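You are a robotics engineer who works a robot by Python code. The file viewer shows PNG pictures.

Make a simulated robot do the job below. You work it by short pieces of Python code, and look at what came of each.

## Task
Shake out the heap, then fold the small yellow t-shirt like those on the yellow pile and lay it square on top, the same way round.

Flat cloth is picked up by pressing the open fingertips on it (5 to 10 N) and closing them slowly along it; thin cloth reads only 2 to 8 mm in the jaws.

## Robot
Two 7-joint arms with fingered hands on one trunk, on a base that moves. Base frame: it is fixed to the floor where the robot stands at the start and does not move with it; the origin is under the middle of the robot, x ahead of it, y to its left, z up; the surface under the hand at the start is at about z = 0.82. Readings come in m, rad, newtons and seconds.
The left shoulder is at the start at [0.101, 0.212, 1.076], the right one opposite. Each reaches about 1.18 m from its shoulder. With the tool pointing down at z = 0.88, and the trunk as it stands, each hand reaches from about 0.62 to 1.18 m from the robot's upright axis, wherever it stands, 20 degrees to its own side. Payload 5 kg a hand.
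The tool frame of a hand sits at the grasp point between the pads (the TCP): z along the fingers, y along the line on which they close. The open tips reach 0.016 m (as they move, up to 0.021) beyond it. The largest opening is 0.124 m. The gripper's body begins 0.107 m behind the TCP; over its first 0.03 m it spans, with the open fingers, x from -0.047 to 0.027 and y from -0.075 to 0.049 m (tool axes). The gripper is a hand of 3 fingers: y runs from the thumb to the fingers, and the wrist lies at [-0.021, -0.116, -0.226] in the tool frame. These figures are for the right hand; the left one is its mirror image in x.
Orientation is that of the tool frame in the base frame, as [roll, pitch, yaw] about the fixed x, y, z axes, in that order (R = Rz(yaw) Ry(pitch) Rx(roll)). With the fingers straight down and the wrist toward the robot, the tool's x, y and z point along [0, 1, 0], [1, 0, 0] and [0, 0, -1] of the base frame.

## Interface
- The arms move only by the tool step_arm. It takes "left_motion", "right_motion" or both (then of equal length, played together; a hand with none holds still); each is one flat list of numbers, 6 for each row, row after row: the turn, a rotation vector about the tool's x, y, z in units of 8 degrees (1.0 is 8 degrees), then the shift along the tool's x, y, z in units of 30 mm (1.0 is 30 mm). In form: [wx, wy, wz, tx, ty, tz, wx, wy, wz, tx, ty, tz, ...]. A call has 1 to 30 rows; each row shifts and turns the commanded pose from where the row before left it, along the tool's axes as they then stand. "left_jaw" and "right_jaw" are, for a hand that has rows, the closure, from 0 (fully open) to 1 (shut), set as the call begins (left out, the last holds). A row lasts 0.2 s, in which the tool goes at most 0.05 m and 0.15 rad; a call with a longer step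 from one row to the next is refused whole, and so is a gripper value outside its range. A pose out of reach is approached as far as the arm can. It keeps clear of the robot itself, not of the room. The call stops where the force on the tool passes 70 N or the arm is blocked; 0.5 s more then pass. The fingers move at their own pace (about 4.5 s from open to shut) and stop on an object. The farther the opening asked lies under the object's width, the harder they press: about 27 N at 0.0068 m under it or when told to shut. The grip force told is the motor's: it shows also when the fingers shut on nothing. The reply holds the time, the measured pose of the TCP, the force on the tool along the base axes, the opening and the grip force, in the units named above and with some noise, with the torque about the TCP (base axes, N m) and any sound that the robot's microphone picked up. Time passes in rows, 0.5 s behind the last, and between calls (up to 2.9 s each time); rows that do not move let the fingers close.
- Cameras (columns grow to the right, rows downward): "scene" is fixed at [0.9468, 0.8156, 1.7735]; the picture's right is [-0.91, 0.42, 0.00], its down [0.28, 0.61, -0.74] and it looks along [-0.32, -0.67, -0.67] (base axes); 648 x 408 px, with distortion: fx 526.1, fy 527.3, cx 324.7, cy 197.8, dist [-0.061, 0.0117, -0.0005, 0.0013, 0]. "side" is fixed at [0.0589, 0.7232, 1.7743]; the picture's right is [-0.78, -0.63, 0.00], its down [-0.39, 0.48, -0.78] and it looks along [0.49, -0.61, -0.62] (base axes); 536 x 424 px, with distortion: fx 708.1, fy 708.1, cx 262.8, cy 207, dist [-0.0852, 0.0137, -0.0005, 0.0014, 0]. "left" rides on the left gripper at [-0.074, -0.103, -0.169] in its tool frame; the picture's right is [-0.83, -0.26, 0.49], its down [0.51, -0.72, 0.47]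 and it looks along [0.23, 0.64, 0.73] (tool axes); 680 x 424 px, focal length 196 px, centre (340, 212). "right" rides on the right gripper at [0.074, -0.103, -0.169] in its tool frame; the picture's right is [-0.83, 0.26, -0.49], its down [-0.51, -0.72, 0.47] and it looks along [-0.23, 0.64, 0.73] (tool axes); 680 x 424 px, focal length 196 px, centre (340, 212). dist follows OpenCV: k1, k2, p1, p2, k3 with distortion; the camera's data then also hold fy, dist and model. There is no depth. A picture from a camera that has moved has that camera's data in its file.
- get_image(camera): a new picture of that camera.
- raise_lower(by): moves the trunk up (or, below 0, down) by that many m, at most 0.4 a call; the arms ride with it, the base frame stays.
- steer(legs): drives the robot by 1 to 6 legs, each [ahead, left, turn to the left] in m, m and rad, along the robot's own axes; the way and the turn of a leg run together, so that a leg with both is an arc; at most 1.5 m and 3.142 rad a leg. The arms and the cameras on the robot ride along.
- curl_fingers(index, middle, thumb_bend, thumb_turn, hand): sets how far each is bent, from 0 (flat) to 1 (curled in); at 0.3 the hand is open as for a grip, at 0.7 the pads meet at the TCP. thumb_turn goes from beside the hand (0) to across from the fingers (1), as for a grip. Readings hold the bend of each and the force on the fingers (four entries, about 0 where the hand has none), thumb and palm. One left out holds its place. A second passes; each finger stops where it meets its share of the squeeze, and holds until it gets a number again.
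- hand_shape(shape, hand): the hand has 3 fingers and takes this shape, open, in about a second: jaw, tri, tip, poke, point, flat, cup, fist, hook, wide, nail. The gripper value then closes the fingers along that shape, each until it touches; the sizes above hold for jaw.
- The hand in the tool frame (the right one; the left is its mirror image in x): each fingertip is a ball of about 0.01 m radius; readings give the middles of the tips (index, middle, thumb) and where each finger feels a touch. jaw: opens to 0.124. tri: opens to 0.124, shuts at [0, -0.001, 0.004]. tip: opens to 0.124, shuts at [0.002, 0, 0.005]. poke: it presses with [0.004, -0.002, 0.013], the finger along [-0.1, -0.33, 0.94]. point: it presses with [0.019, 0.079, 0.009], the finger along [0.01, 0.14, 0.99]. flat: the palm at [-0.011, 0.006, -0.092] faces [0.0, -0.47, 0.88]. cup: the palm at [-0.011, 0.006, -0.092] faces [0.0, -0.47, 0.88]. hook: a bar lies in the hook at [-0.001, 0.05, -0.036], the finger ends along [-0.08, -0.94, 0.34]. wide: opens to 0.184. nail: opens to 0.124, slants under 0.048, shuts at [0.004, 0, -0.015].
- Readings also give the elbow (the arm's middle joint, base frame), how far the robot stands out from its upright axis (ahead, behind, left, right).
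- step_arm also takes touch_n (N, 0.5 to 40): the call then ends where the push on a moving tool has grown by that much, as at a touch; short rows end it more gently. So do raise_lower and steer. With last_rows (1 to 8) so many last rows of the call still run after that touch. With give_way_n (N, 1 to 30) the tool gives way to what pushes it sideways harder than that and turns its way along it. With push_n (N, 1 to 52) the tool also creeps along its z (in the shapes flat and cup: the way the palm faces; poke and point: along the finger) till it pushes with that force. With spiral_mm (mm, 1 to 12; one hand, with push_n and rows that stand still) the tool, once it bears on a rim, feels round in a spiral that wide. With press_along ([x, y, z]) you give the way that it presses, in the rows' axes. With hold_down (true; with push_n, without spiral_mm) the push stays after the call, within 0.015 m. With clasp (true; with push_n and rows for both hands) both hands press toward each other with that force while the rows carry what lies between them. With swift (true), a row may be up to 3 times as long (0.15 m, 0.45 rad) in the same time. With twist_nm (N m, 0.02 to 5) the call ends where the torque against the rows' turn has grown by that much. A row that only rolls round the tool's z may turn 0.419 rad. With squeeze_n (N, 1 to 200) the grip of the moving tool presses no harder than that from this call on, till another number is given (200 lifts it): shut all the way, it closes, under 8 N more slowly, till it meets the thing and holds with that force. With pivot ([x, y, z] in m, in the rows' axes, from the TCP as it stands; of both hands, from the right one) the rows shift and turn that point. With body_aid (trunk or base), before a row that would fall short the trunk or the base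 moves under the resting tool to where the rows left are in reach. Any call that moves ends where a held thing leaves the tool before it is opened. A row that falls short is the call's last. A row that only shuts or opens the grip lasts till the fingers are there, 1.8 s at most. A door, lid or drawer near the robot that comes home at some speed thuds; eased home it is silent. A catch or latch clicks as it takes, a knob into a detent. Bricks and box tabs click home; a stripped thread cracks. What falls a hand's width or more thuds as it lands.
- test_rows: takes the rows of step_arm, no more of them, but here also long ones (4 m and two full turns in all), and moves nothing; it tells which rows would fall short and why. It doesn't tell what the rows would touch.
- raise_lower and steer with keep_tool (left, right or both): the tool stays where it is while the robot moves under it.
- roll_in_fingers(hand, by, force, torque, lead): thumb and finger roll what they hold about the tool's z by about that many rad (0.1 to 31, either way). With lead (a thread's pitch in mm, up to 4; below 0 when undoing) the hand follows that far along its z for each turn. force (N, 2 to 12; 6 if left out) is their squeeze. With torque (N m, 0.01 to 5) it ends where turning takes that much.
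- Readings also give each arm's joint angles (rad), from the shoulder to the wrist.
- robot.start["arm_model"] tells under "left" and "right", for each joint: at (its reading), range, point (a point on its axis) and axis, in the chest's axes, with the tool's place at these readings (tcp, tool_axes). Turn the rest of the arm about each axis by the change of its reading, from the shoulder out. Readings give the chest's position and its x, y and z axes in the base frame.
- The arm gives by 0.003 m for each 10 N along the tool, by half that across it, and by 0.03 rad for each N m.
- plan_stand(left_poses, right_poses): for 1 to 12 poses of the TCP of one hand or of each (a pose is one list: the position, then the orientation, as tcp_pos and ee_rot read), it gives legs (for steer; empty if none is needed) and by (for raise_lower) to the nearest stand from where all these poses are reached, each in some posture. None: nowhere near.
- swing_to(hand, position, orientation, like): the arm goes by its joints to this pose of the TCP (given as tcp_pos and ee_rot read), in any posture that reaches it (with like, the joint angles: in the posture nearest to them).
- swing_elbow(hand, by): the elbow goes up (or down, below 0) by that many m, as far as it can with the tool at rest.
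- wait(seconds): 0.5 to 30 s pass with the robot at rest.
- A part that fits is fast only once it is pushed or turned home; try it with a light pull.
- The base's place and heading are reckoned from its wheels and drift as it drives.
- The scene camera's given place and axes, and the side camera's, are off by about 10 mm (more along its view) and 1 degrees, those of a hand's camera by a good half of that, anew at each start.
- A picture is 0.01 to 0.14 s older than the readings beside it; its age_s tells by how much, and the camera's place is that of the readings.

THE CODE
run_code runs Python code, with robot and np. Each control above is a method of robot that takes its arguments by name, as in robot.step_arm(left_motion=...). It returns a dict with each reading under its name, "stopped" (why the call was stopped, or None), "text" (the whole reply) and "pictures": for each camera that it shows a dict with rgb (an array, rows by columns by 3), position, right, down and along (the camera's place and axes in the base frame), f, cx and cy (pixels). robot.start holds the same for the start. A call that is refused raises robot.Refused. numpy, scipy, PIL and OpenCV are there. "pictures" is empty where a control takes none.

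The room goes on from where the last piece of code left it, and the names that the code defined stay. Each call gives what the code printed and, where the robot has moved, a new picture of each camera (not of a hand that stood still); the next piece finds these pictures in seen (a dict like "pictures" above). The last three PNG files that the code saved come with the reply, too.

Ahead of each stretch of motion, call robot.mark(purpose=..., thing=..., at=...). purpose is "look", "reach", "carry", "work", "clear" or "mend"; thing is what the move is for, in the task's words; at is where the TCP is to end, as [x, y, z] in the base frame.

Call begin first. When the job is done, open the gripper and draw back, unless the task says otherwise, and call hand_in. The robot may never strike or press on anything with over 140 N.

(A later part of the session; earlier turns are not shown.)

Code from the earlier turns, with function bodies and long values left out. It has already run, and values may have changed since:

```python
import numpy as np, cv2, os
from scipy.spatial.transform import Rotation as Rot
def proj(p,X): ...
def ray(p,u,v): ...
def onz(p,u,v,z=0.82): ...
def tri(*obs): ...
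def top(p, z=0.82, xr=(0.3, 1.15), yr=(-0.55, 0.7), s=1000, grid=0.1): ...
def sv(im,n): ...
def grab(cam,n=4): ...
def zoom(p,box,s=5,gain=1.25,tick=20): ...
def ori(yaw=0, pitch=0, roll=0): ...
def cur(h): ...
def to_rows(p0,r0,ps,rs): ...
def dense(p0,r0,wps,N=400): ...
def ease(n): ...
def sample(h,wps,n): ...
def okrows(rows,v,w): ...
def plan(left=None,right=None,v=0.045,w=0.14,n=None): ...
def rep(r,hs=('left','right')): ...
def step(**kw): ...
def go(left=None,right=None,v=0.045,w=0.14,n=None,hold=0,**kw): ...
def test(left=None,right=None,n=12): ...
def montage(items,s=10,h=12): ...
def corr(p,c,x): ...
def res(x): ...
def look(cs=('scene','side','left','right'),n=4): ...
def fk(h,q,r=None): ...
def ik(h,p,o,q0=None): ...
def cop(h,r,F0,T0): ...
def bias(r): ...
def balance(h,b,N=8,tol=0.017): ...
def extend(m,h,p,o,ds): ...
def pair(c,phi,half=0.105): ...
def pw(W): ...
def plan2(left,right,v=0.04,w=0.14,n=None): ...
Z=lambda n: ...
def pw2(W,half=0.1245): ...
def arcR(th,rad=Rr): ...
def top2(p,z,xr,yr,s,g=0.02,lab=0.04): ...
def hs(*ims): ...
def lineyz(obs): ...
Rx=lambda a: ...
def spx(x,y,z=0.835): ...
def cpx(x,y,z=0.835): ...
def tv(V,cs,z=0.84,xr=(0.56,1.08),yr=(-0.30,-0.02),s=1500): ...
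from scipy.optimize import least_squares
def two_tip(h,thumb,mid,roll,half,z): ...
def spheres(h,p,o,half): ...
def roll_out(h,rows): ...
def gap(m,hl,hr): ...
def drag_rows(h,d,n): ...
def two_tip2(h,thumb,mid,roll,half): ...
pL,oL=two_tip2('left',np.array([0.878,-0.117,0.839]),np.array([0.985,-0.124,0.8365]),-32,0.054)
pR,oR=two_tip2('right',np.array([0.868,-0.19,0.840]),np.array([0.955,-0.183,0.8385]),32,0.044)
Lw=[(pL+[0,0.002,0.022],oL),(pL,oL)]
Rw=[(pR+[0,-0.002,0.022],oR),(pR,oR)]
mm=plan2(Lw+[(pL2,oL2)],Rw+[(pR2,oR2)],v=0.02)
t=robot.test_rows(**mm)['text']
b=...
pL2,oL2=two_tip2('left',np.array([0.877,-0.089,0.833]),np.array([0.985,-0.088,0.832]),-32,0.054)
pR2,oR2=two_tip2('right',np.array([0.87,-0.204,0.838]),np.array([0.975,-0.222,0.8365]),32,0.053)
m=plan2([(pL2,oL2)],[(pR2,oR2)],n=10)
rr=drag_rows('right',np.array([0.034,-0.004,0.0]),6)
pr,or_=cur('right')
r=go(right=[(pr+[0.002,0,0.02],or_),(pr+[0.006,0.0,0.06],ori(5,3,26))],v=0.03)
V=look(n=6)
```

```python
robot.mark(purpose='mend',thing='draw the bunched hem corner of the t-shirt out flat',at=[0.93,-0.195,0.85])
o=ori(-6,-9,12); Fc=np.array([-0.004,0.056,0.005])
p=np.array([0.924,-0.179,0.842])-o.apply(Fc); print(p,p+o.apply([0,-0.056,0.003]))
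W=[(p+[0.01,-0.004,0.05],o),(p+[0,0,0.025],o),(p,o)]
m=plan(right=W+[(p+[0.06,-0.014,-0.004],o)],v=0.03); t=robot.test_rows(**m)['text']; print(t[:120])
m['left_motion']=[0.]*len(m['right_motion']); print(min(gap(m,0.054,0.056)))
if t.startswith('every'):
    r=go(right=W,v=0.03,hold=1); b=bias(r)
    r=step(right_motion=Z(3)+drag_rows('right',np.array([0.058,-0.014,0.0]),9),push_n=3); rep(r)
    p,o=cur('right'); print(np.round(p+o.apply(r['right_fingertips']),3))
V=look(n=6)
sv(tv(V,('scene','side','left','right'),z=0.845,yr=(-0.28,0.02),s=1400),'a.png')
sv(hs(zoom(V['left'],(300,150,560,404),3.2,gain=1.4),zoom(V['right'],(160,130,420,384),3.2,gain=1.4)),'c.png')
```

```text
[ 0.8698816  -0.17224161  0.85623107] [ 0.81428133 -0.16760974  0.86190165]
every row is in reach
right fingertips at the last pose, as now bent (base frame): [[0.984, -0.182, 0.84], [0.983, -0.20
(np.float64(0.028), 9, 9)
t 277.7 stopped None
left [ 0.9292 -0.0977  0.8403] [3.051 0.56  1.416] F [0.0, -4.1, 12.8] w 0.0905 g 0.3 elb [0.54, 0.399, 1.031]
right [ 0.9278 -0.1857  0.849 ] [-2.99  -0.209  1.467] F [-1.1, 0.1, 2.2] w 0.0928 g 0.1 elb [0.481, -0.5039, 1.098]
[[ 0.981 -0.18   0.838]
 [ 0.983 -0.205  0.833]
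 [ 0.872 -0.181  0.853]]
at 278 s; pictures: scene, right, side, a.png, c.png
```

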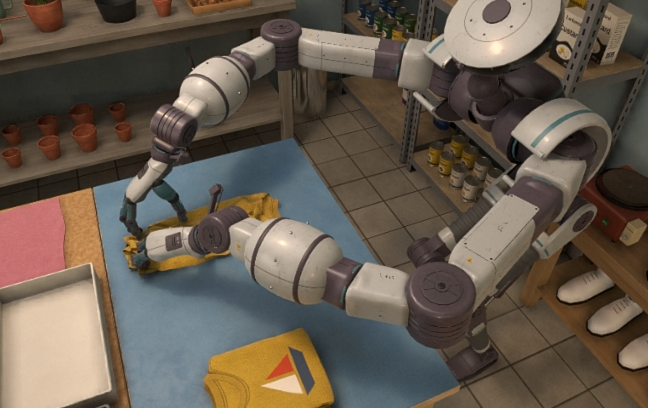

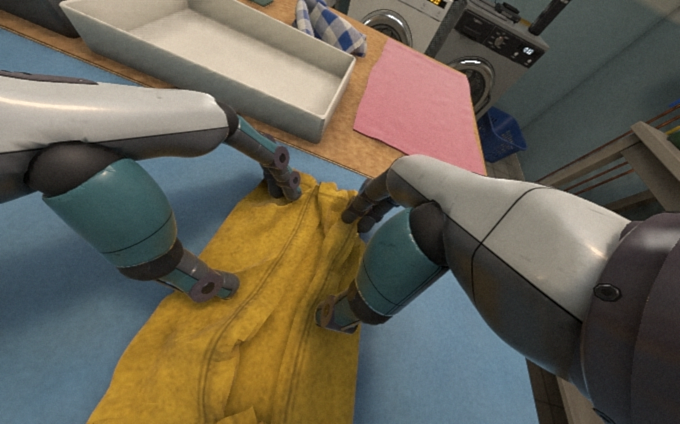

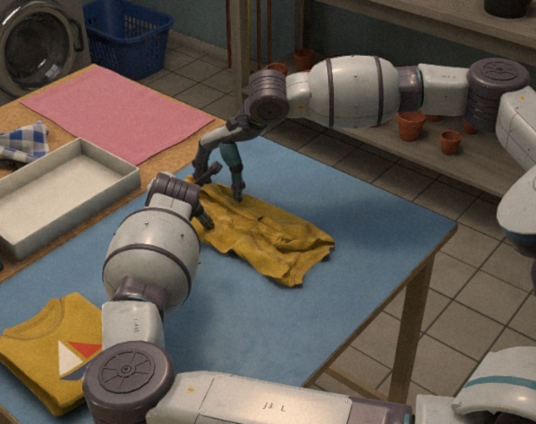

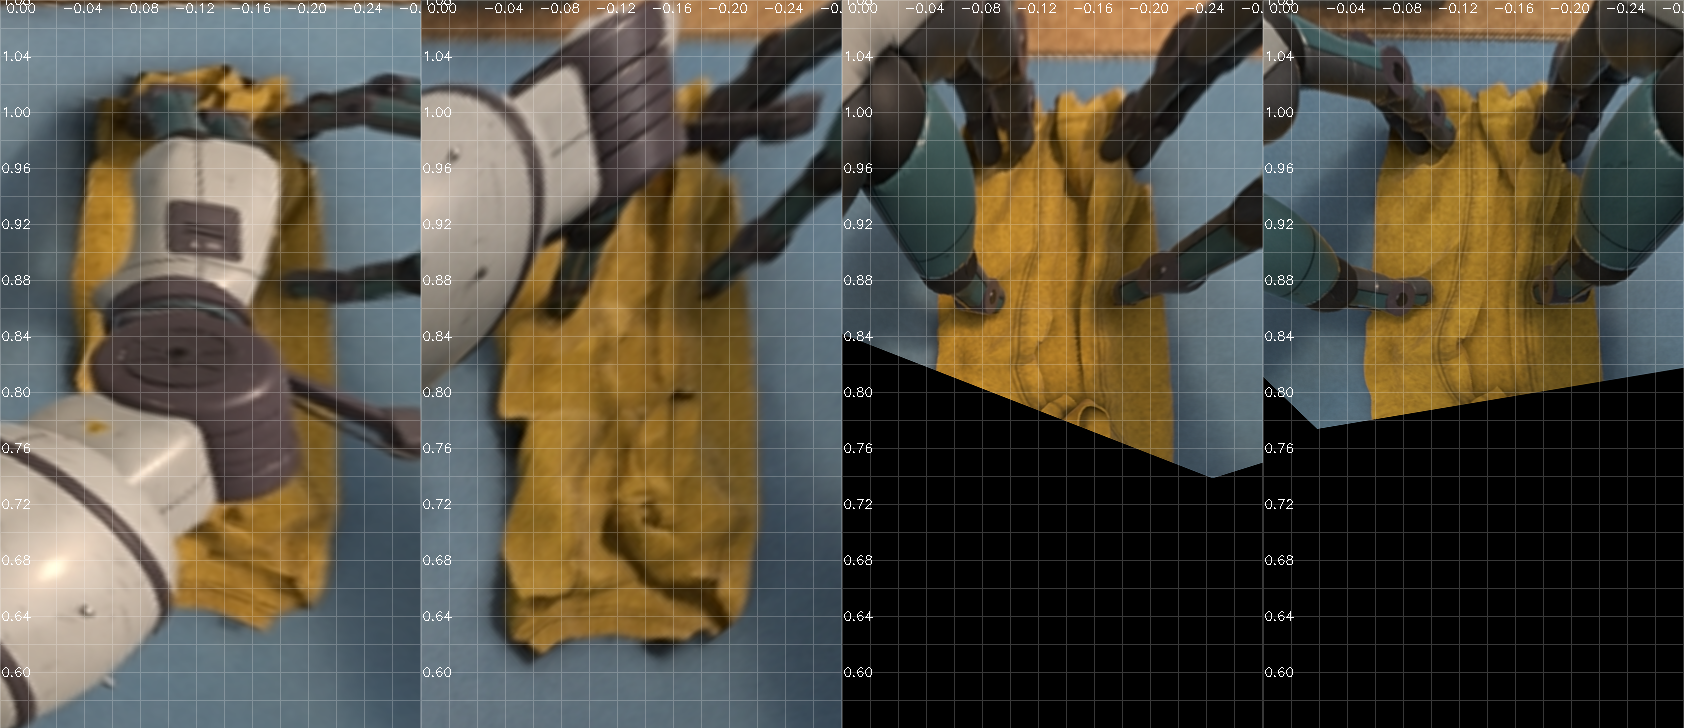

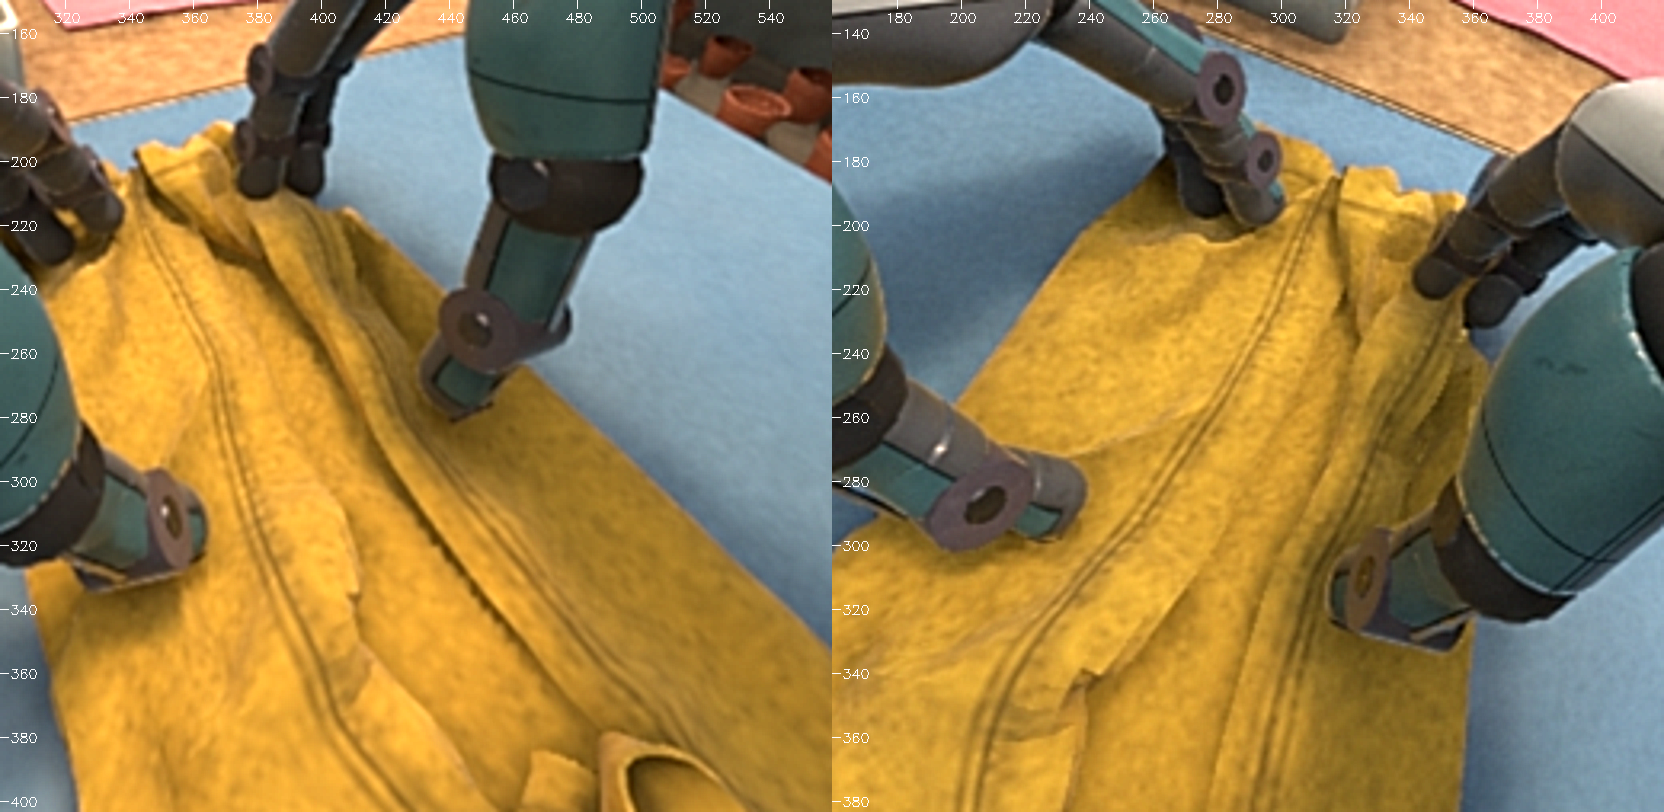

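```python
robot.mark(purpose='reach',thing='shoulders of the small yellow t-shirt',at=[0.645,-0.07,0.84])
pl,ol=cur('left'); pr,or_=cur('right')
Lw=[(pl+[0,0.001,0.012],ol),(pl+[-0.01,0.008,0.055],ol),([0.78,-0.06,0.935],ori(-18,2,-20)),([0.65,-0.058,0.90],ori(-26,0,-8))]
Rw=[(pr+[0.002,-0.001,0.012],or_),(pr+[-0.008,-0.008,0.052],ori(-3,-6,15)),([0.785,-0.2,0.935],ori(14,-2,14)),([0.655,-0.195,0.90],ori(26,0,8))]
m=plan2(Lw,Rw,v=0.04); t=robot.test_rows(**m)['text']; print(t[:200]); print(min(gap(m,0.054,0.056)))
if t.startswith('every'):
    r=step(**m,left_jaw=0.56,right_jaw=0.56); rep(r)
V=look(n=6)
sv(tv(V,('scene','side','left','right'),z=0.84,yr=(-0.28,0.02),s=1400),'a.png')
sv(hs(top2(V['left'],0.835,(0.57,0.80),(-0.25,0.0),3200),top2(V['right'],0.835,(0.57,0.80),(-0.25,0.0),3200)),'c.png')
print(r['stands out'])
```

```text
every row is in reach
left fingertips at the last pose, as now bent (base frame): [[0.695, -0.09, 0.887], [0.706, -0.069, 0.884], [0.6, -0.034, 0.888]]
right fingertips at the last pose, as now bent (
(np.float64(0.036), 3, 3)
t 282.2 stopped None
left [ 0.6505 -0.0581  0.891 ] [3.136 0.136 1.114] F [0.2, -0.9, 0.2] w 0.0548 g 0.1 elb [0.4979, 0.4768, 1.125]
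right [ 0.6564 -0.1937  0.9007] [-3.136 -0.143  2.018] F [-0.1, 0.2, -0.3] w 0.0548 g 0.1 elb [0.3082, -0.6439, 1.0989]
[0.75, 0.3, 0.55, 0.72]
at 282 s; pictures: scene, right, left, side, a.png, c.png
```

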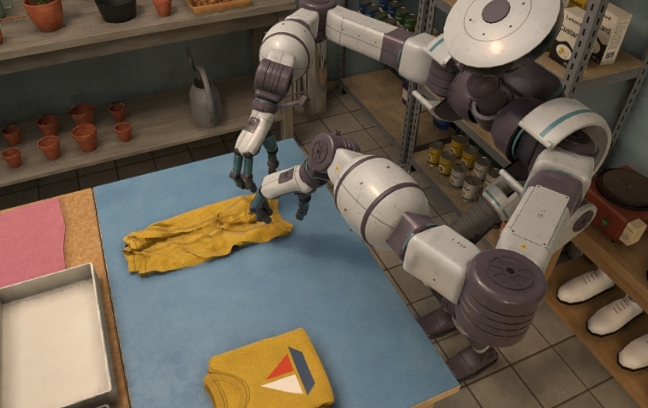

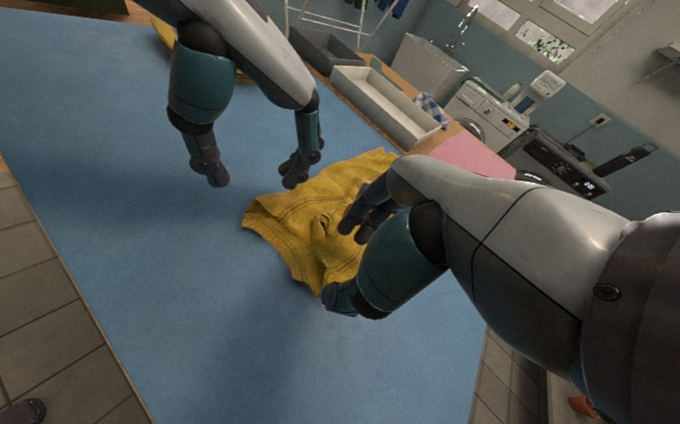

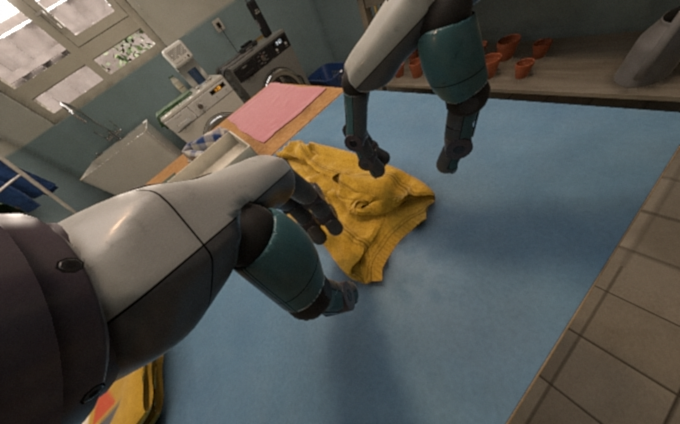

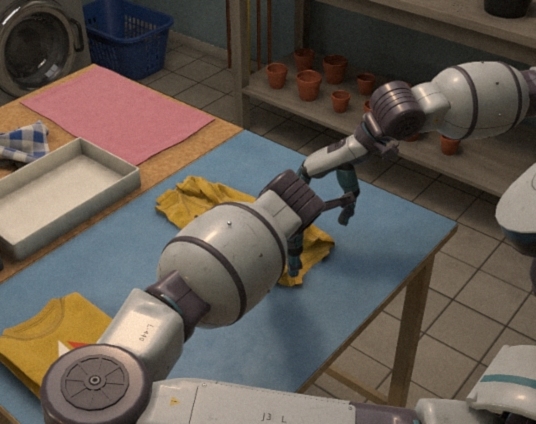

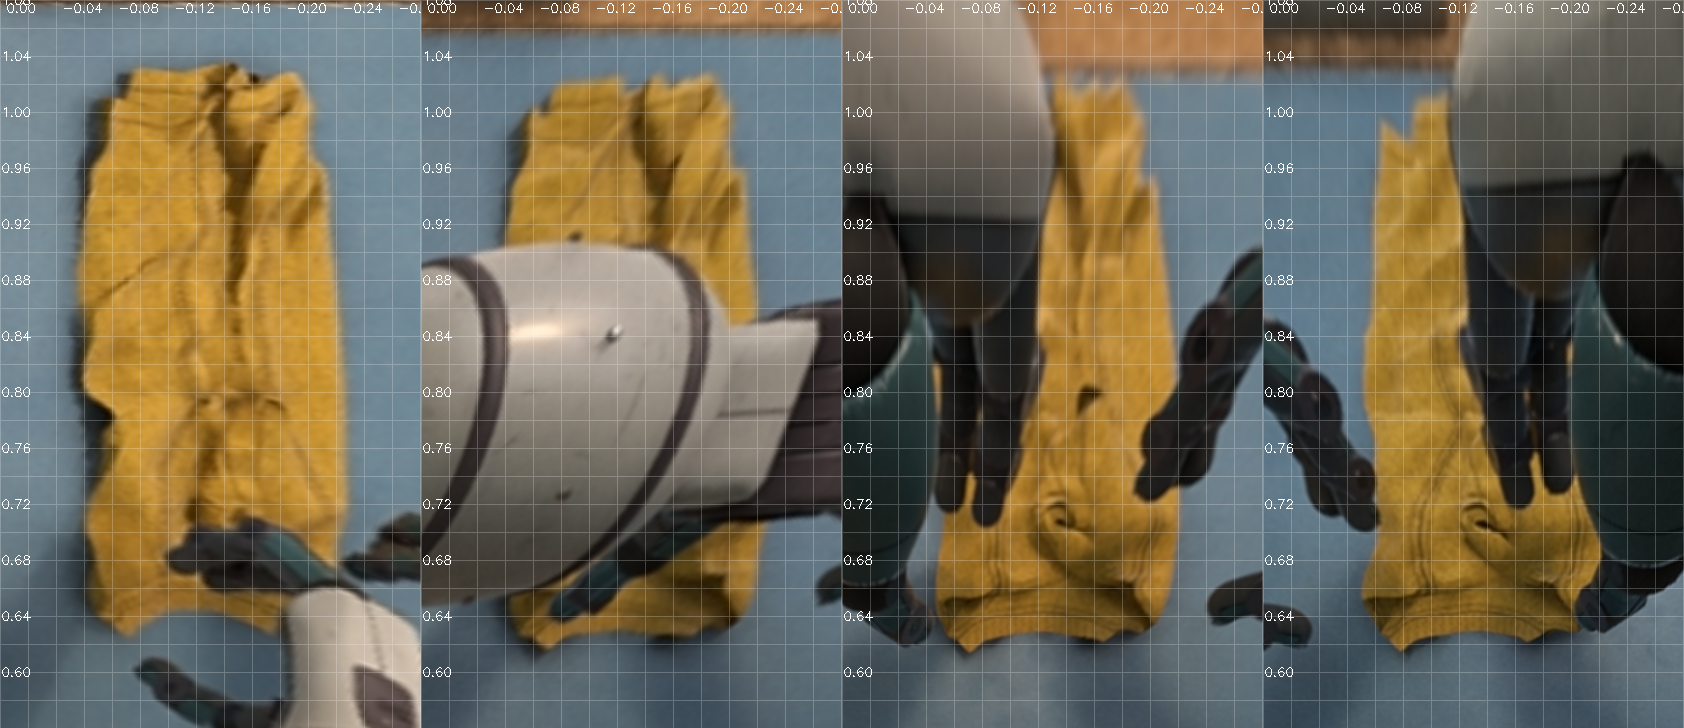

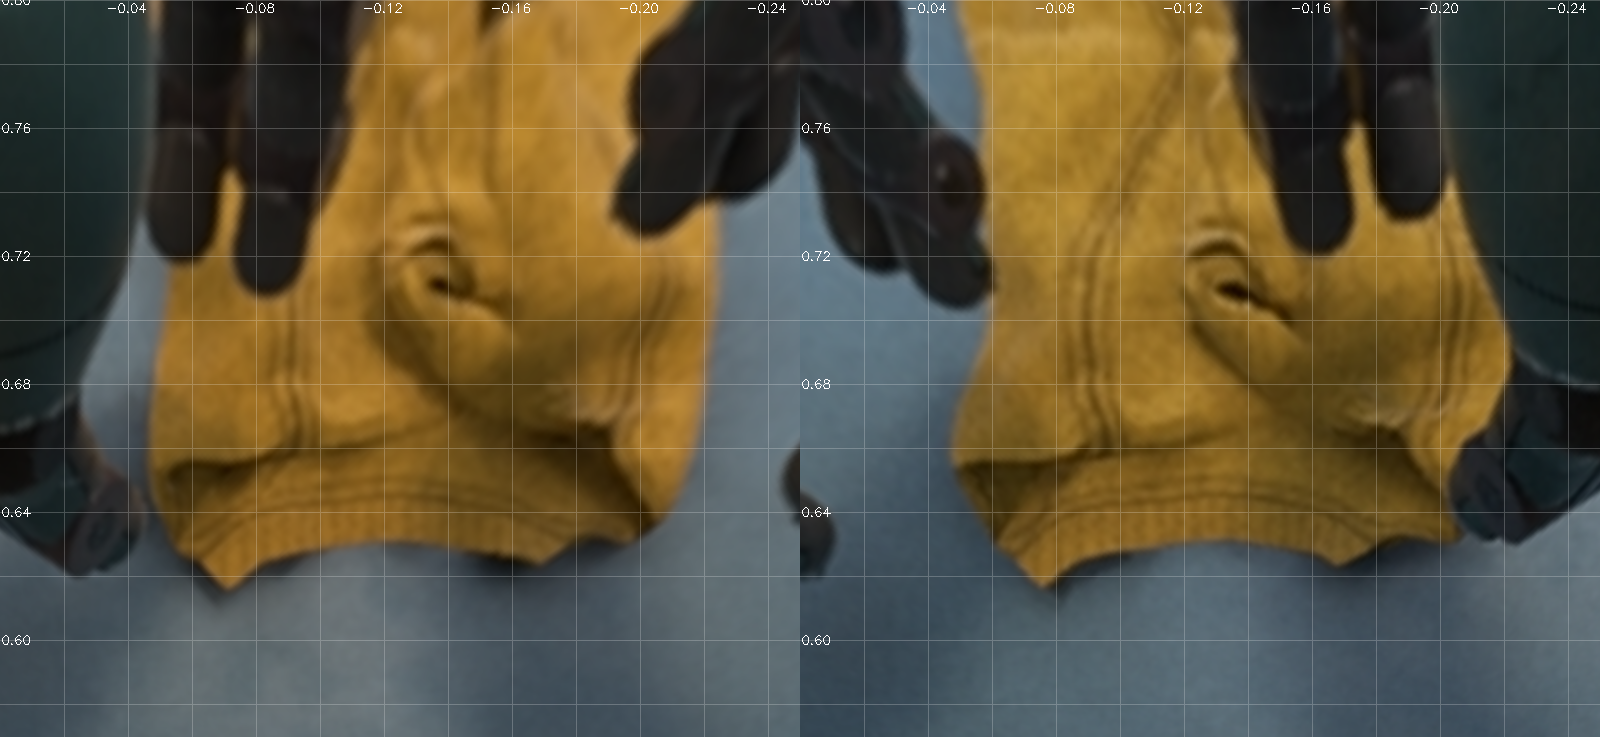

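```python
oL=ori(-25,2.2,-5); oR=ori(25,3.0,5)
pL=np.array([0.645,-0.066,0.849]); pR=np.array([0.654,-0.199,0.851])
Lw=[(pL+[0,0,0.02],oL),(pL,oL)]; Rw=[(pR+[0,0,0.022],oR),(pR,oR)]
mm=plan2(Lw+[(pL+oL.apply([0,0.027,0.01]),oL)],Rw+[(pR+oR.apply([0,0.027,0.01]),oR)],v=0.02); t=robot.test_rows(**mm)['text']; print(t[:150]); print(min(gap(mm,0.037,0.037)))
if t.startswith('every'):
    m=plan2(Lw,Rw,v=0.025); m={k:x+Z(1) for k,x in m.items()}; r=step(**m); rep(r); b=bias(r)
    r=step(left_motion=Z(6),right_motion=Z(6),push_n=8); rep(r)
    for h in ('left','right'):
        p,o=cur(h); print(h,cop(h,r,*b[h])); print(np.round(p+o.apply(r[h+'_fingertips']),3))
V=look(('left','right'),n=4)
sv(hs(zoom(V['left'],(270,150,520,360),3.2,gain=1.4),zoom(V['right'],(160,150,410,360),3.2,gain=1.4)),'c.png')
```

```text
every row is in reach
left fingertips at the last pose, as now bent (base frame): [[0.698, -0.1, 0.837], [0.709, -0.08, 0.835], [0.635, -0.062, 0.834]
(np.float64(0.016), 3, 3)
t 283.2 stopped None
left [ 0.645  -0.0656  0.8488] [3.105 0.089 1.133] F [0.4, -0.9, 0.0] w 0.0548 g 0.0 elb [0.508, 0.463, 1.1081]
right [ 0.6536 -0.1995  0.8504] [ 3.093 -0.089  2.01 ] F [0.2, 0.5, -0.2] w 0.0548 g 0.0 elb [0.2971, -0.6501, 1.0851]
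t 285.0 stopped None
left [ 0.6445 -0.0677  0.8354] [3.099 0.087 1.132] F [0.1, 0.4, 9.8] w 0.0544 g 0.1 elb [0.51, 0.4612, 1.097]
right [ 0.6532 -0.198   0.8384] [ 3.087 -0.084  2.011] F [1.0, -0.7, 6.4] w 0.0549 g 0.0 elb [0.2991, -0.649, 1.0789]
left (array([-0.3,  1.3,  9.8]), array([ 0.003, -0.   , -0.   ]))
[[ 0.674 -0.091  0.833]
 [ 0.684 -0.071  0.832]
 [ 0.611 -0.052  0.83 ]]
right (array([ 0.8, -1.2,  6.6]), array([-0.004,  0.037,  0.002]))
[[ 0.683 -0.174  0.837]
 [ 0.693 -0.195  0.834]
 [ 0.619 -0.213  0.833]]
at 285 s; pictures: scene, right, left, side, c.png
```

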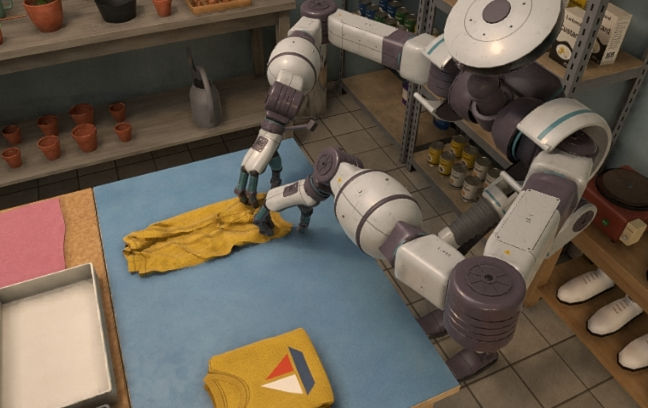

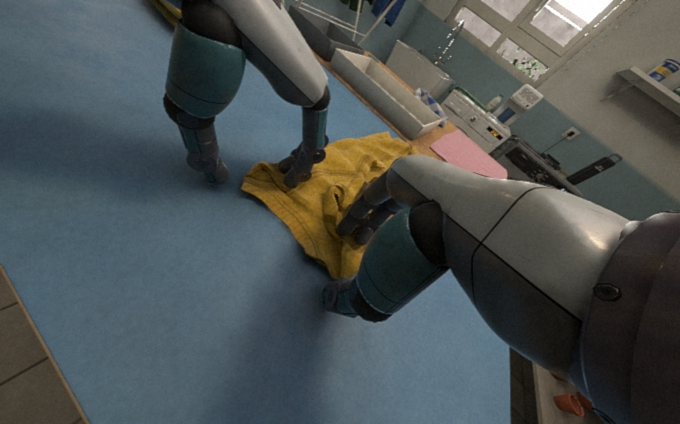

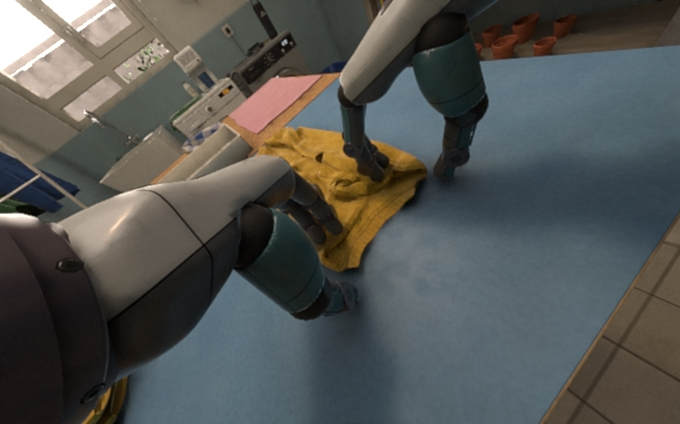

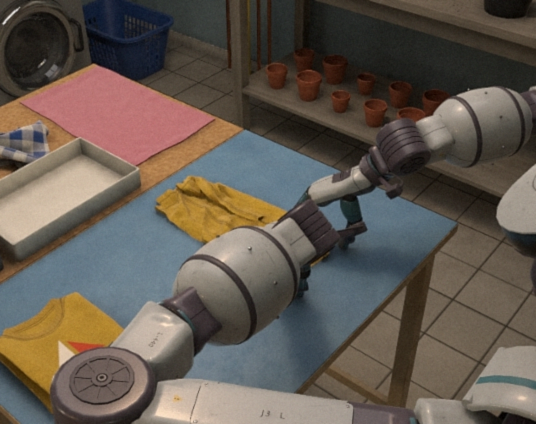

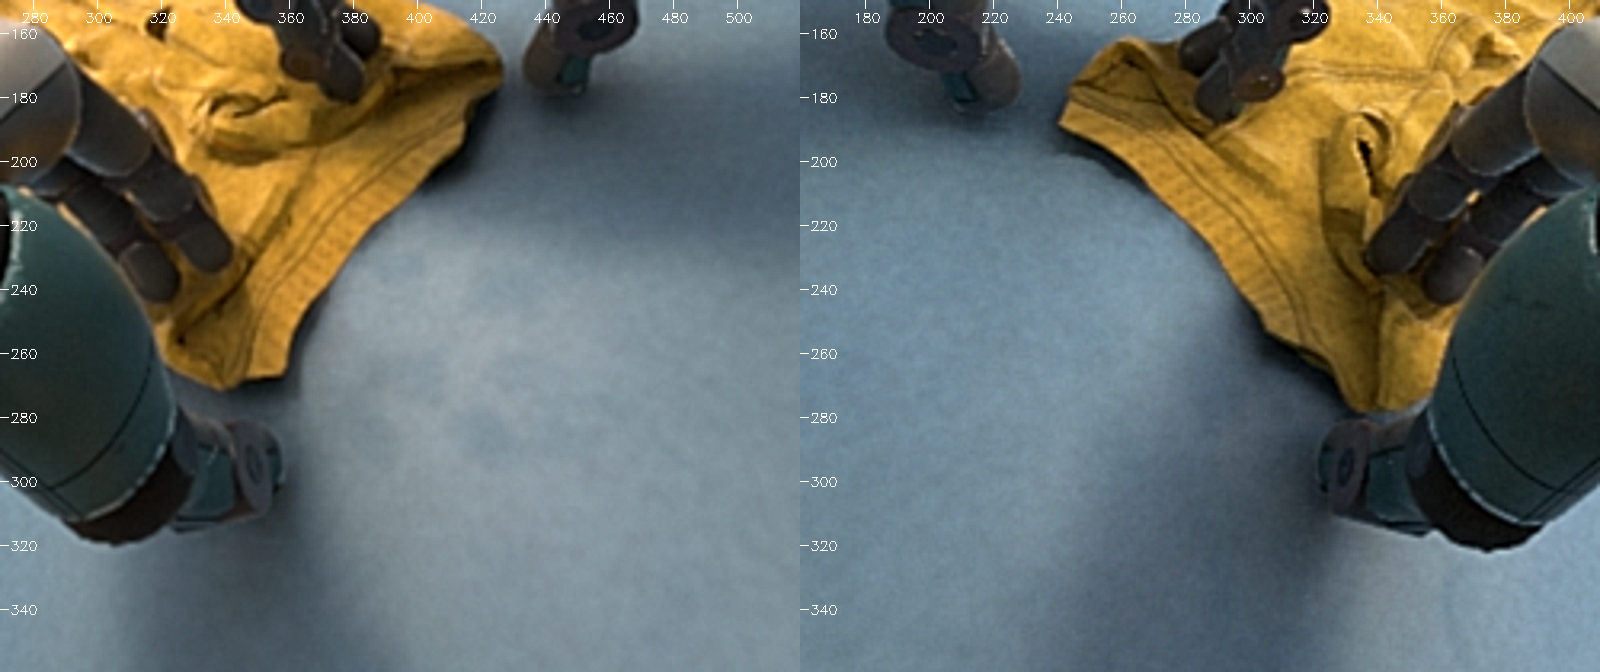

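```python
def lin_rows(h,d,n):
    v=cur(h)[1].inv().apply(d)/0.03/n
    return [float(x) for k in range(n) for x in (0,0,0,*v)]
dl=0.02*np.array([np.cos(np.radians(-25)),np.sin(np.radians(-25)),0]); dr=dl*[1,-1,1]
rl=lin_rows('left',dl,9)+Z(2); rr=lin_rows('right',dr,9)+Z(2); rr[0]=-0.13
r=step(left_motion=rl,right_motion=rr,push_n=8,left_jaw=1.0,right_jaw=1.0); rep(r)
if max(r['left_gripper_width'],r['right_gripper_width'])>0.012:
    r=step(left_motion=Z(2),right_motion=Z(2),push_n=8); rep(r)
robot.mark(purpose='work',thing='fold the small yellow t-shirt in half',at=[0.98,-0.075,0.885])
pl,ol=cur('left'); pr,or_=cur('right')
Ry=lambda a: Rot.from_euler('y',a,degrees=True)
Lw=[(pl+[0.001,0.001,0.02],ol),([0.675,-0.071,0.895],Ry(8)*ori(-22,0,-9))]
Rw=[(pr+[0.001,-0.001,0.02],or_),([0.682,-0.193,0.895],Ry(8)*ori(22,0,9))]
m=plan2(Lw,Rw,v=0.025); t=robot.test_rows(**m)['text']; print(t[:100],min(gap(m,0.01,0.01)))
if t.startswith('every'):
    r=step(**m); rep(r)
V=look(n=4)
sv(hs(zoom(V['left'],(250,120,520,380),3,gain=1.4),zoom(V['right'],(160,120,430,380),3,gain=1.4)),'c.png')
sv(zoom(V['scene'],(110,160,320,290),6),'b.png')
```

```text
t 287.7 stopped None
left [ 0.6625 -0.076   0.8354] [3.099 0.089 1.132] F [1.1, -0.7, 6.1] w 0.0004 g 27.1 elb [0.5159, 0.452, 1.0939]
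right [ 0.6715 -0.1883  0.8389] [ 3.068 -0.084  2.015] F [1.4, 0.7, 7.5] w 0.0 g 26.6 elb [0.314, -0.6421, 1.078]
every row is in reach
left fingertips at the last pose, as now bent (base frame): [[0.675, -0.083, 0 (np.float64(0.032), 3, 3)
t 289.2 stopped None
left [ 0.675  -0.0712  0.8919] [-3.003  0.199  1.218] F [0.4, -1.2, 0.2] w 0.0 g 26.8 elb [0.514, 0.4519, 1.1231]
right [ 0.6816 -0.1941  0.8908] [-3.006 -0.215  1.926] F [0.1, 0.6, -0.2] w 0.0 g 27.5 elb [0.34, -0.6268, 1.1001]
at 290 s; pictures: scene, right, left, side, c.png, b.png
```

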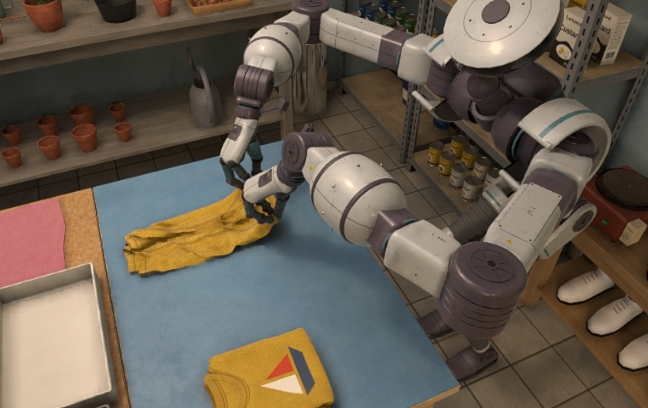

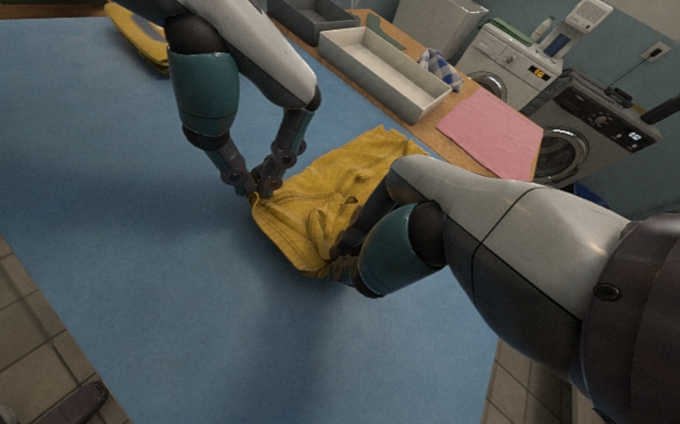

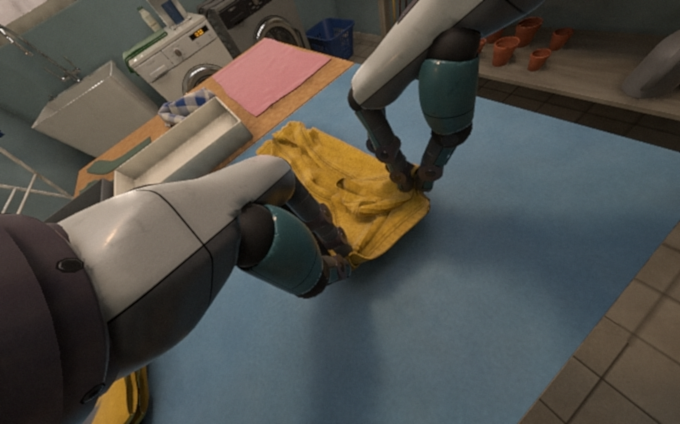

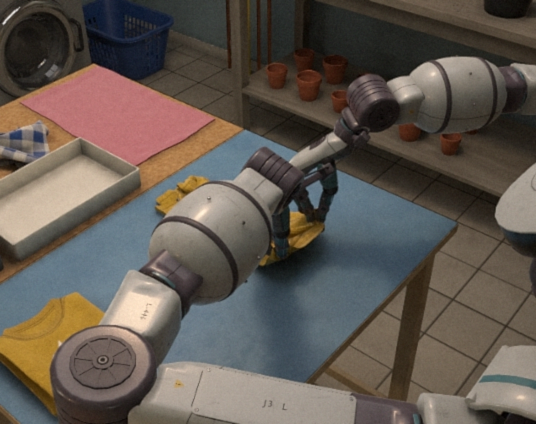

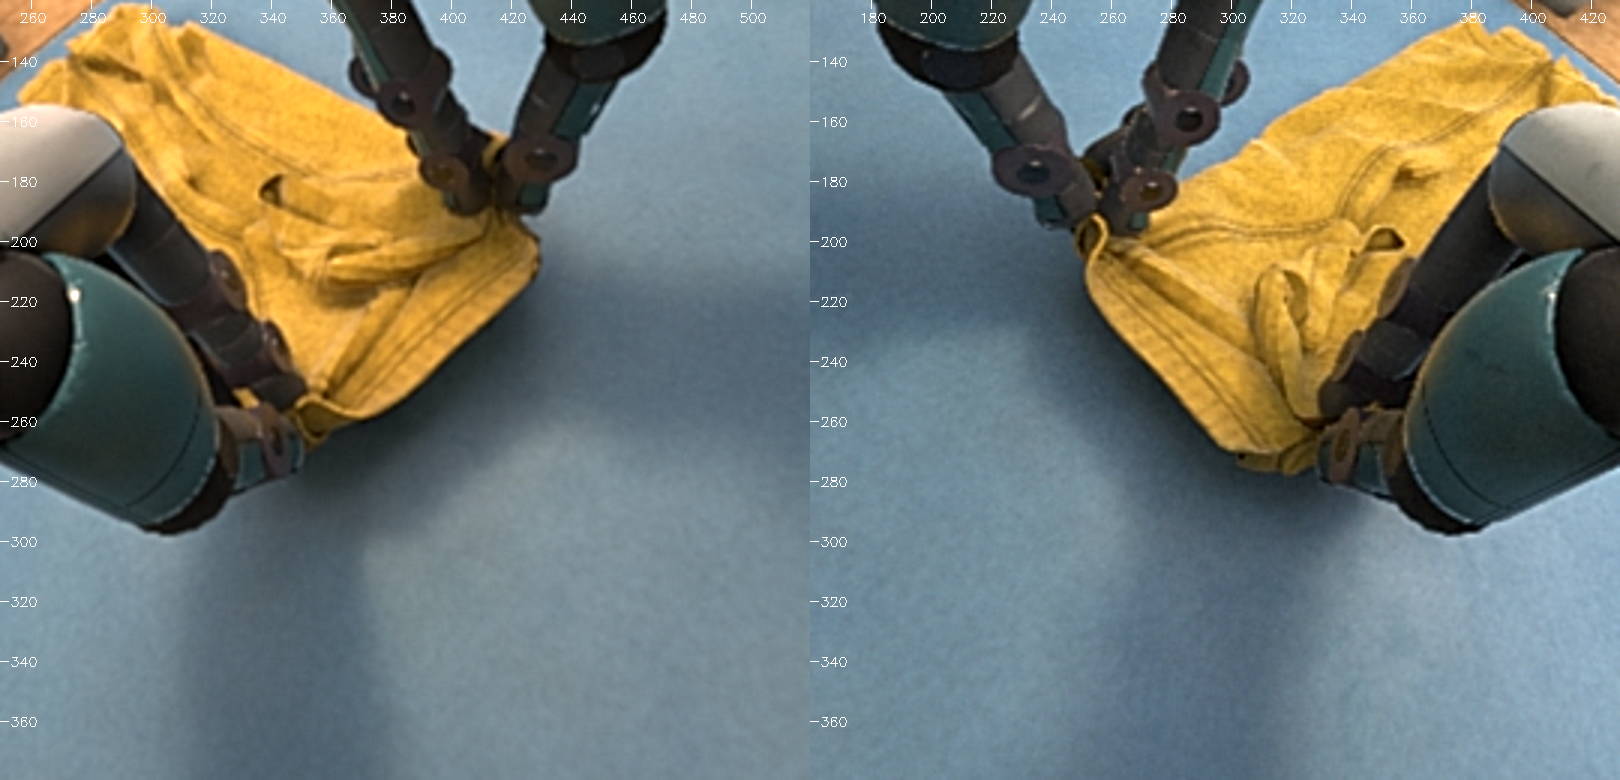

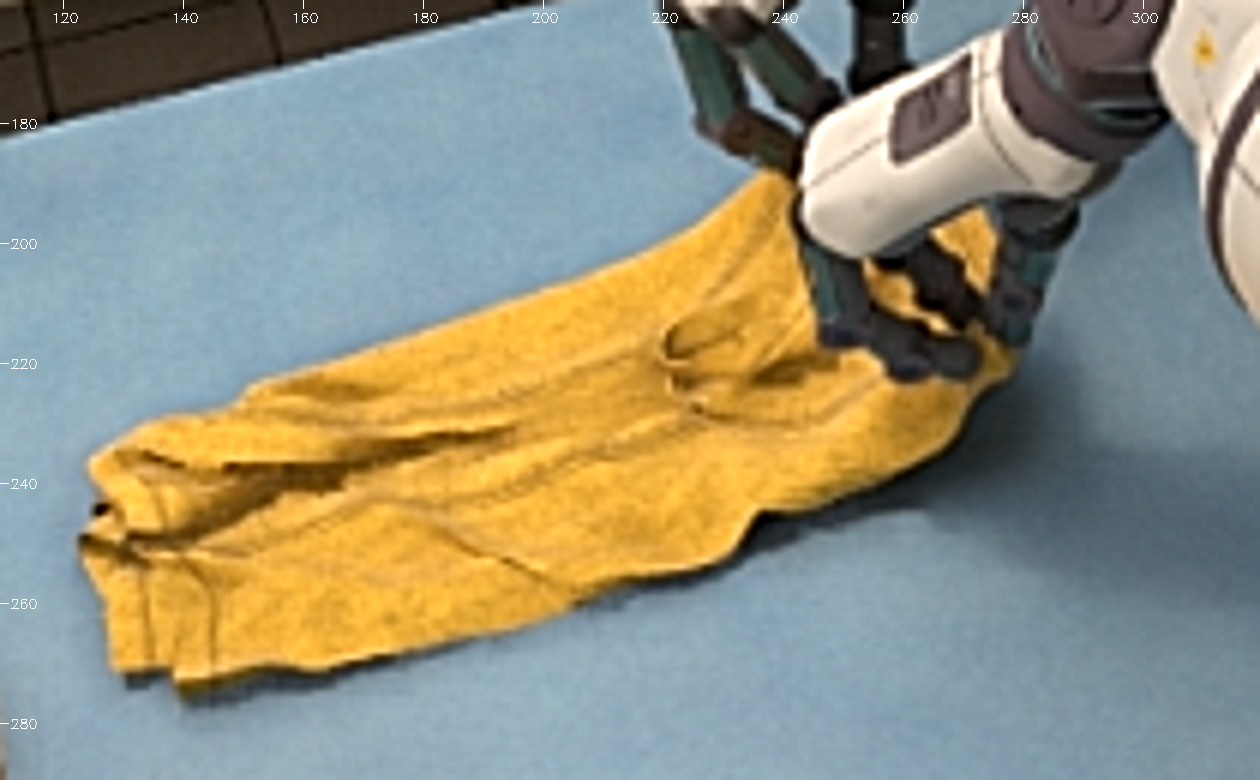

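```python
yc=-0.131
def fold_way(P,hf=0.066):
    Lw=[([x,yc+hf,z],Ry(th)*ori(-yw,0,-rl)) for x,z,th,yw,rl in P]
    Rw=[([x+0.006,yc-hf,z],Ry(th)*ori(yw,0,rl)) for x,z,th,yw,rl in P]
    return Lw,Rw
for thE,ywE,rlE in [(30,10,18),(40,10,18),(48,10,18),(40,0,24),(48,0,24),(55,0,24),(48,20,10)]:
    P=[(0.70,0.94,18,20,11),(0.76,0.983,0.6*thE+5,17,13),(0.83,0.997,0.9*thE,ywE+3,rlE-2),(0.90,0.972,thE,ywE,rlE),(0.95,0.928,thE,ywE,rlE),(0.975,0.895,thE,ywE,rlE)]
    Lw,Rw=fold_way(P); m=plan2(Lw,Rw,v=0.03); t=robot.test_rows(**m)['text']
    print(thE,ywE,rlE,len(m['left_motion'])//6,t[:t.find('left fingertips')][:330].replace('\n',' | '),min(gap(m,0.01,0.01)))
```

```text
30 10 18 17 every row is in reach |  (np.float64(0.053), 3, 3)
40 10 18 17 left hand would fall short: row 15, 16, 17 (row 15: the arm is stretched; short by 0.015 m and 0.0 rad; no clear posture reaches the last pose from here; it does with the base 0.1 m ahead and 0.0 to the left; it does with the tool turned by [0.035, -0.489, 0.175] rad about the base axes; with body_aid the robot looks for a place (np.float64(0.053), 3, 3)
48 10 18 17 left hand would fall short: row 13, 14, 15, 16, 17 (row 13: the arm is stretched; short by 0.02 m and 0.0 rad; no clear posture reaches the last pose from here; it does with the base 0.1 m ahead and 0.0 to the left and the trunk moved by -0.15; it does with the tool turned by [0.07, -0.489, 0.175] rad about the base axes; with b (np.float64(0.053), 3, 3)
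40 0 24 17 left hand would fall short: row 17 (row 17: the arm is stretched; short by 0.008 m and 0.0 rad; the last pose is in reach with the trunk moved by -0.05 m; with body_aid the robot looks for a place from which the rows are in reach) |  (np.float64(0.053), 3, 3)
48 0 24 17 left hand would fall short: row 14, 15, 16, 17 (row 14: the arm is stretched; short by 0.012 m and 0.0 rad; no clear posture reaches the last pose from here; it does with the base 0.1 m ahead and 0.0 to the left and the trunk moved by -0.15; it does with the tool turned by [0.157, -0.471, 0.14] rad about the base axes; with body (np.float64(0.053), 3, 3)
55 0 24 17 left hand would fall short: row 13, 14, 15, 16, 17 (row 13: the arm is stretched; short by 0.025 m and 0.0 rad; no clear posture reaches the last pose from here; it does with the base 0.2 m ahead and 0.0 to the left; it does with the tool turned by [-0.087, -0.332, 0.384] rad about the base axes; with body_aid the robot looks fo (np.float64(0.053), 3, 3)
48 20 10 17 left hand would fall short: row 12, 13, 14, 15, 16, 17 (row 12: the arm is stretched; short by 0.015 m and 0.017 rad; no clear posture reaches the last pose from here; it does with the base 0.2 m ahead and 0.0 to the left; with body_aid the robot looks for a place from which the rows are in reach) | right hand would fall short: ro (np.float64(0.053), 3, 3)
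at 290 s; pictures: scene, side
```

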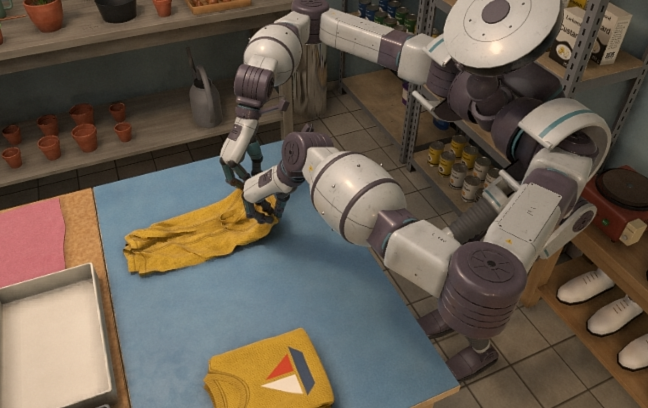

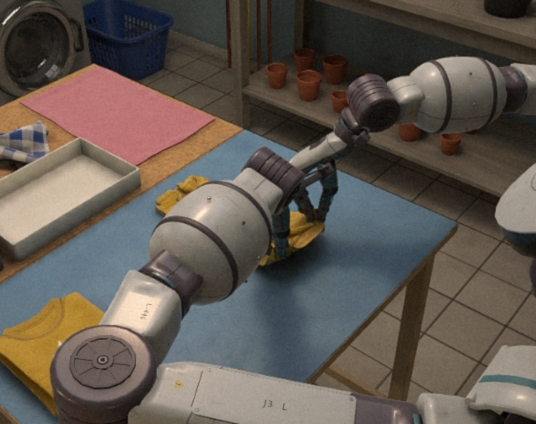

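```python
for dx,thE,ywE,rlE in [(0.08,50,8,20),(0.08,60,8,20),(0.08,60,0,25),(0.08,70,0,25),(0.095,65,0,25)]:
    P=[(0.675-dx,0.892,8,21,10)]+[(x-dx,z,th,yw,rl) for x,z,th,yw,rl in [(0.70,0.94,20,19,12),(0.76,0.983,0.6*thE+3,13,16),(0.83,0.997,0.85*thE,ywE+4,rlE-2),(0.90,0.972,thE,ywE,rlE),(0.95,0.928,thE,ywE,rlE),(0.975,0.895,thE,ywE,rlE)]]
    Lw,Rw=fold_way(P); m=plan2(Lw,Rw,v=0.03); t=robot.test_rows(**m)['text']
    print(dx,thE,ywE,rlE,len(m['left_motion'])//6,t[:t.find('left fingertips')][:330].replace('\n',' | '),min(gap(m,0.01,0.01)))
```

```text
0.08 50 8 20 23 every row is in reach |  (np.float64(0.051), 3, 3)
0.08 60 8 20 23 left hand would fall short: row 22, 23 (row 22: the arm is stretched; short by 0.01 m and 0.0 rad; the last pose is in reach with the trunk moved by -0.1 m; with body_aid the robot looks for a place from which the rows are in reach) | right hand would fall short: row 22, 23 (row 22: the arm is stretched; short by 0.004 m and 0.0 r (np.float64(0.051), 3, 3)
0.08 60 0 25 23 every row is in reach |  (np.float64(0.051), 3, 3)
0.08 70 0 25 22 left hand would fall short: row 19, 20, 21, 22 (row 19: joint 6 at its end (1 is at the shoulder); short by 0.004 m and 0.0 rad; the last pose is in reach with the trunk moved by -0.15 m; with body_aid the robot looks for a place from which the rows are in reach) | right hand would fall short: row 19, 20, 21, 22 (row 19: joint 6 a (np.float64(0.051), 3, 3)
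0.095 65 0 25 23 every row is in reach |  (np.float64(0.051), 3, 3)
at 290 s; pictures: scene, side
```

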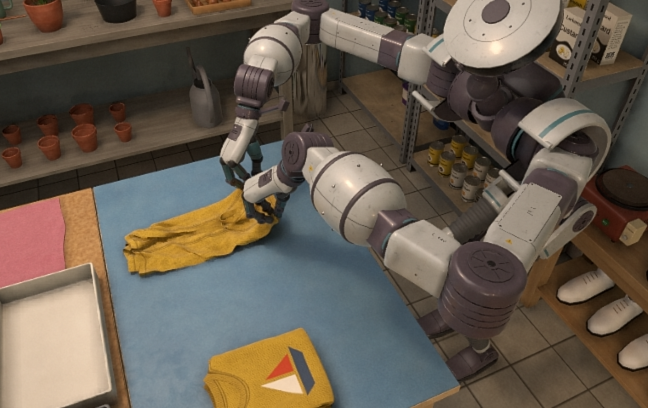

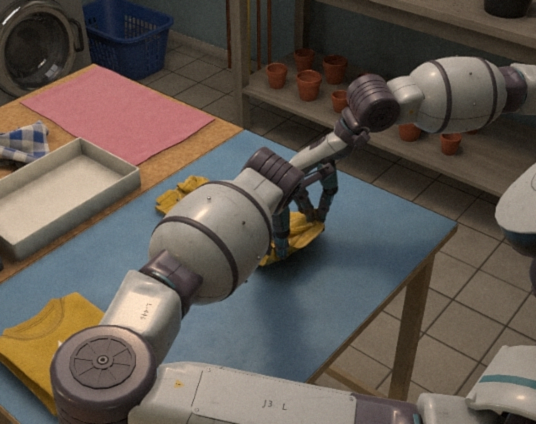

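```python
dx=0.095; thE,ywE,rlE=62,0,25
PP=[(0.675-dx,0.893,8,21,10)]+[(x-dx,z,th,yw,rl) for x,z,th,yw,rl in [(0.695,0.94,20,19,12),(0.76,0.983,0.6*thE+3,13,16),(0.83,0.997,0.85*thE,ywE+4,rlE-2),(0.90,0.972,thE,ywE,rlE),(0.95,0.93,thE,ywE,rlE),(0.975,0.9,thE,ywE,rlE)]]
Lw,Rw=fold_way(PP[:4]); m=plan2(Lw,Rw,v=0.026); t=robot.test_rows(**m)['text']; print(t[:100],len(m['left_motion'])//6)
if t.startswith('every'):
    r=step(**m); rep(r)
V=look(n=4)
sv(tv(V,('scene','side'),z=0.835,xr=(0.6,1.0),yr=(-0.32,0.02),s=1800),'a.png')
sv(hs(zoom(V['left'],(250,120,560,424),2.6,gain=1.4),zoom(V['right'],(120,120,430,424),2.6,gain=1.4)),'c.png')
sv(zoom(V['scene'],(140,120,350,280),5.5),'b.png')
```

```text
every row is in reach
left fingertips at the last pose, as now bent (base frame): [[0.737, -0.076, 0 18
t 293.6 stopped None
left [ 0.7356 -0.0644  0.9967] [-2.162  0.3    1.86 ] F [-0.1, -1.5, 1.7] w 0.0 g 27.4 elb [0.545, 0.386, 1.132]
right [ 0.7418 -0.1965  0.9968] [-2.173 -0.289  1.291] F [-0.5, -0.1, -0.2] w 0.0 g 26.8 elb [0.4541, -0.5301, 1.144]
at 294 s; pictures: scene, right, left, side, a.png, c.png, b.png
```

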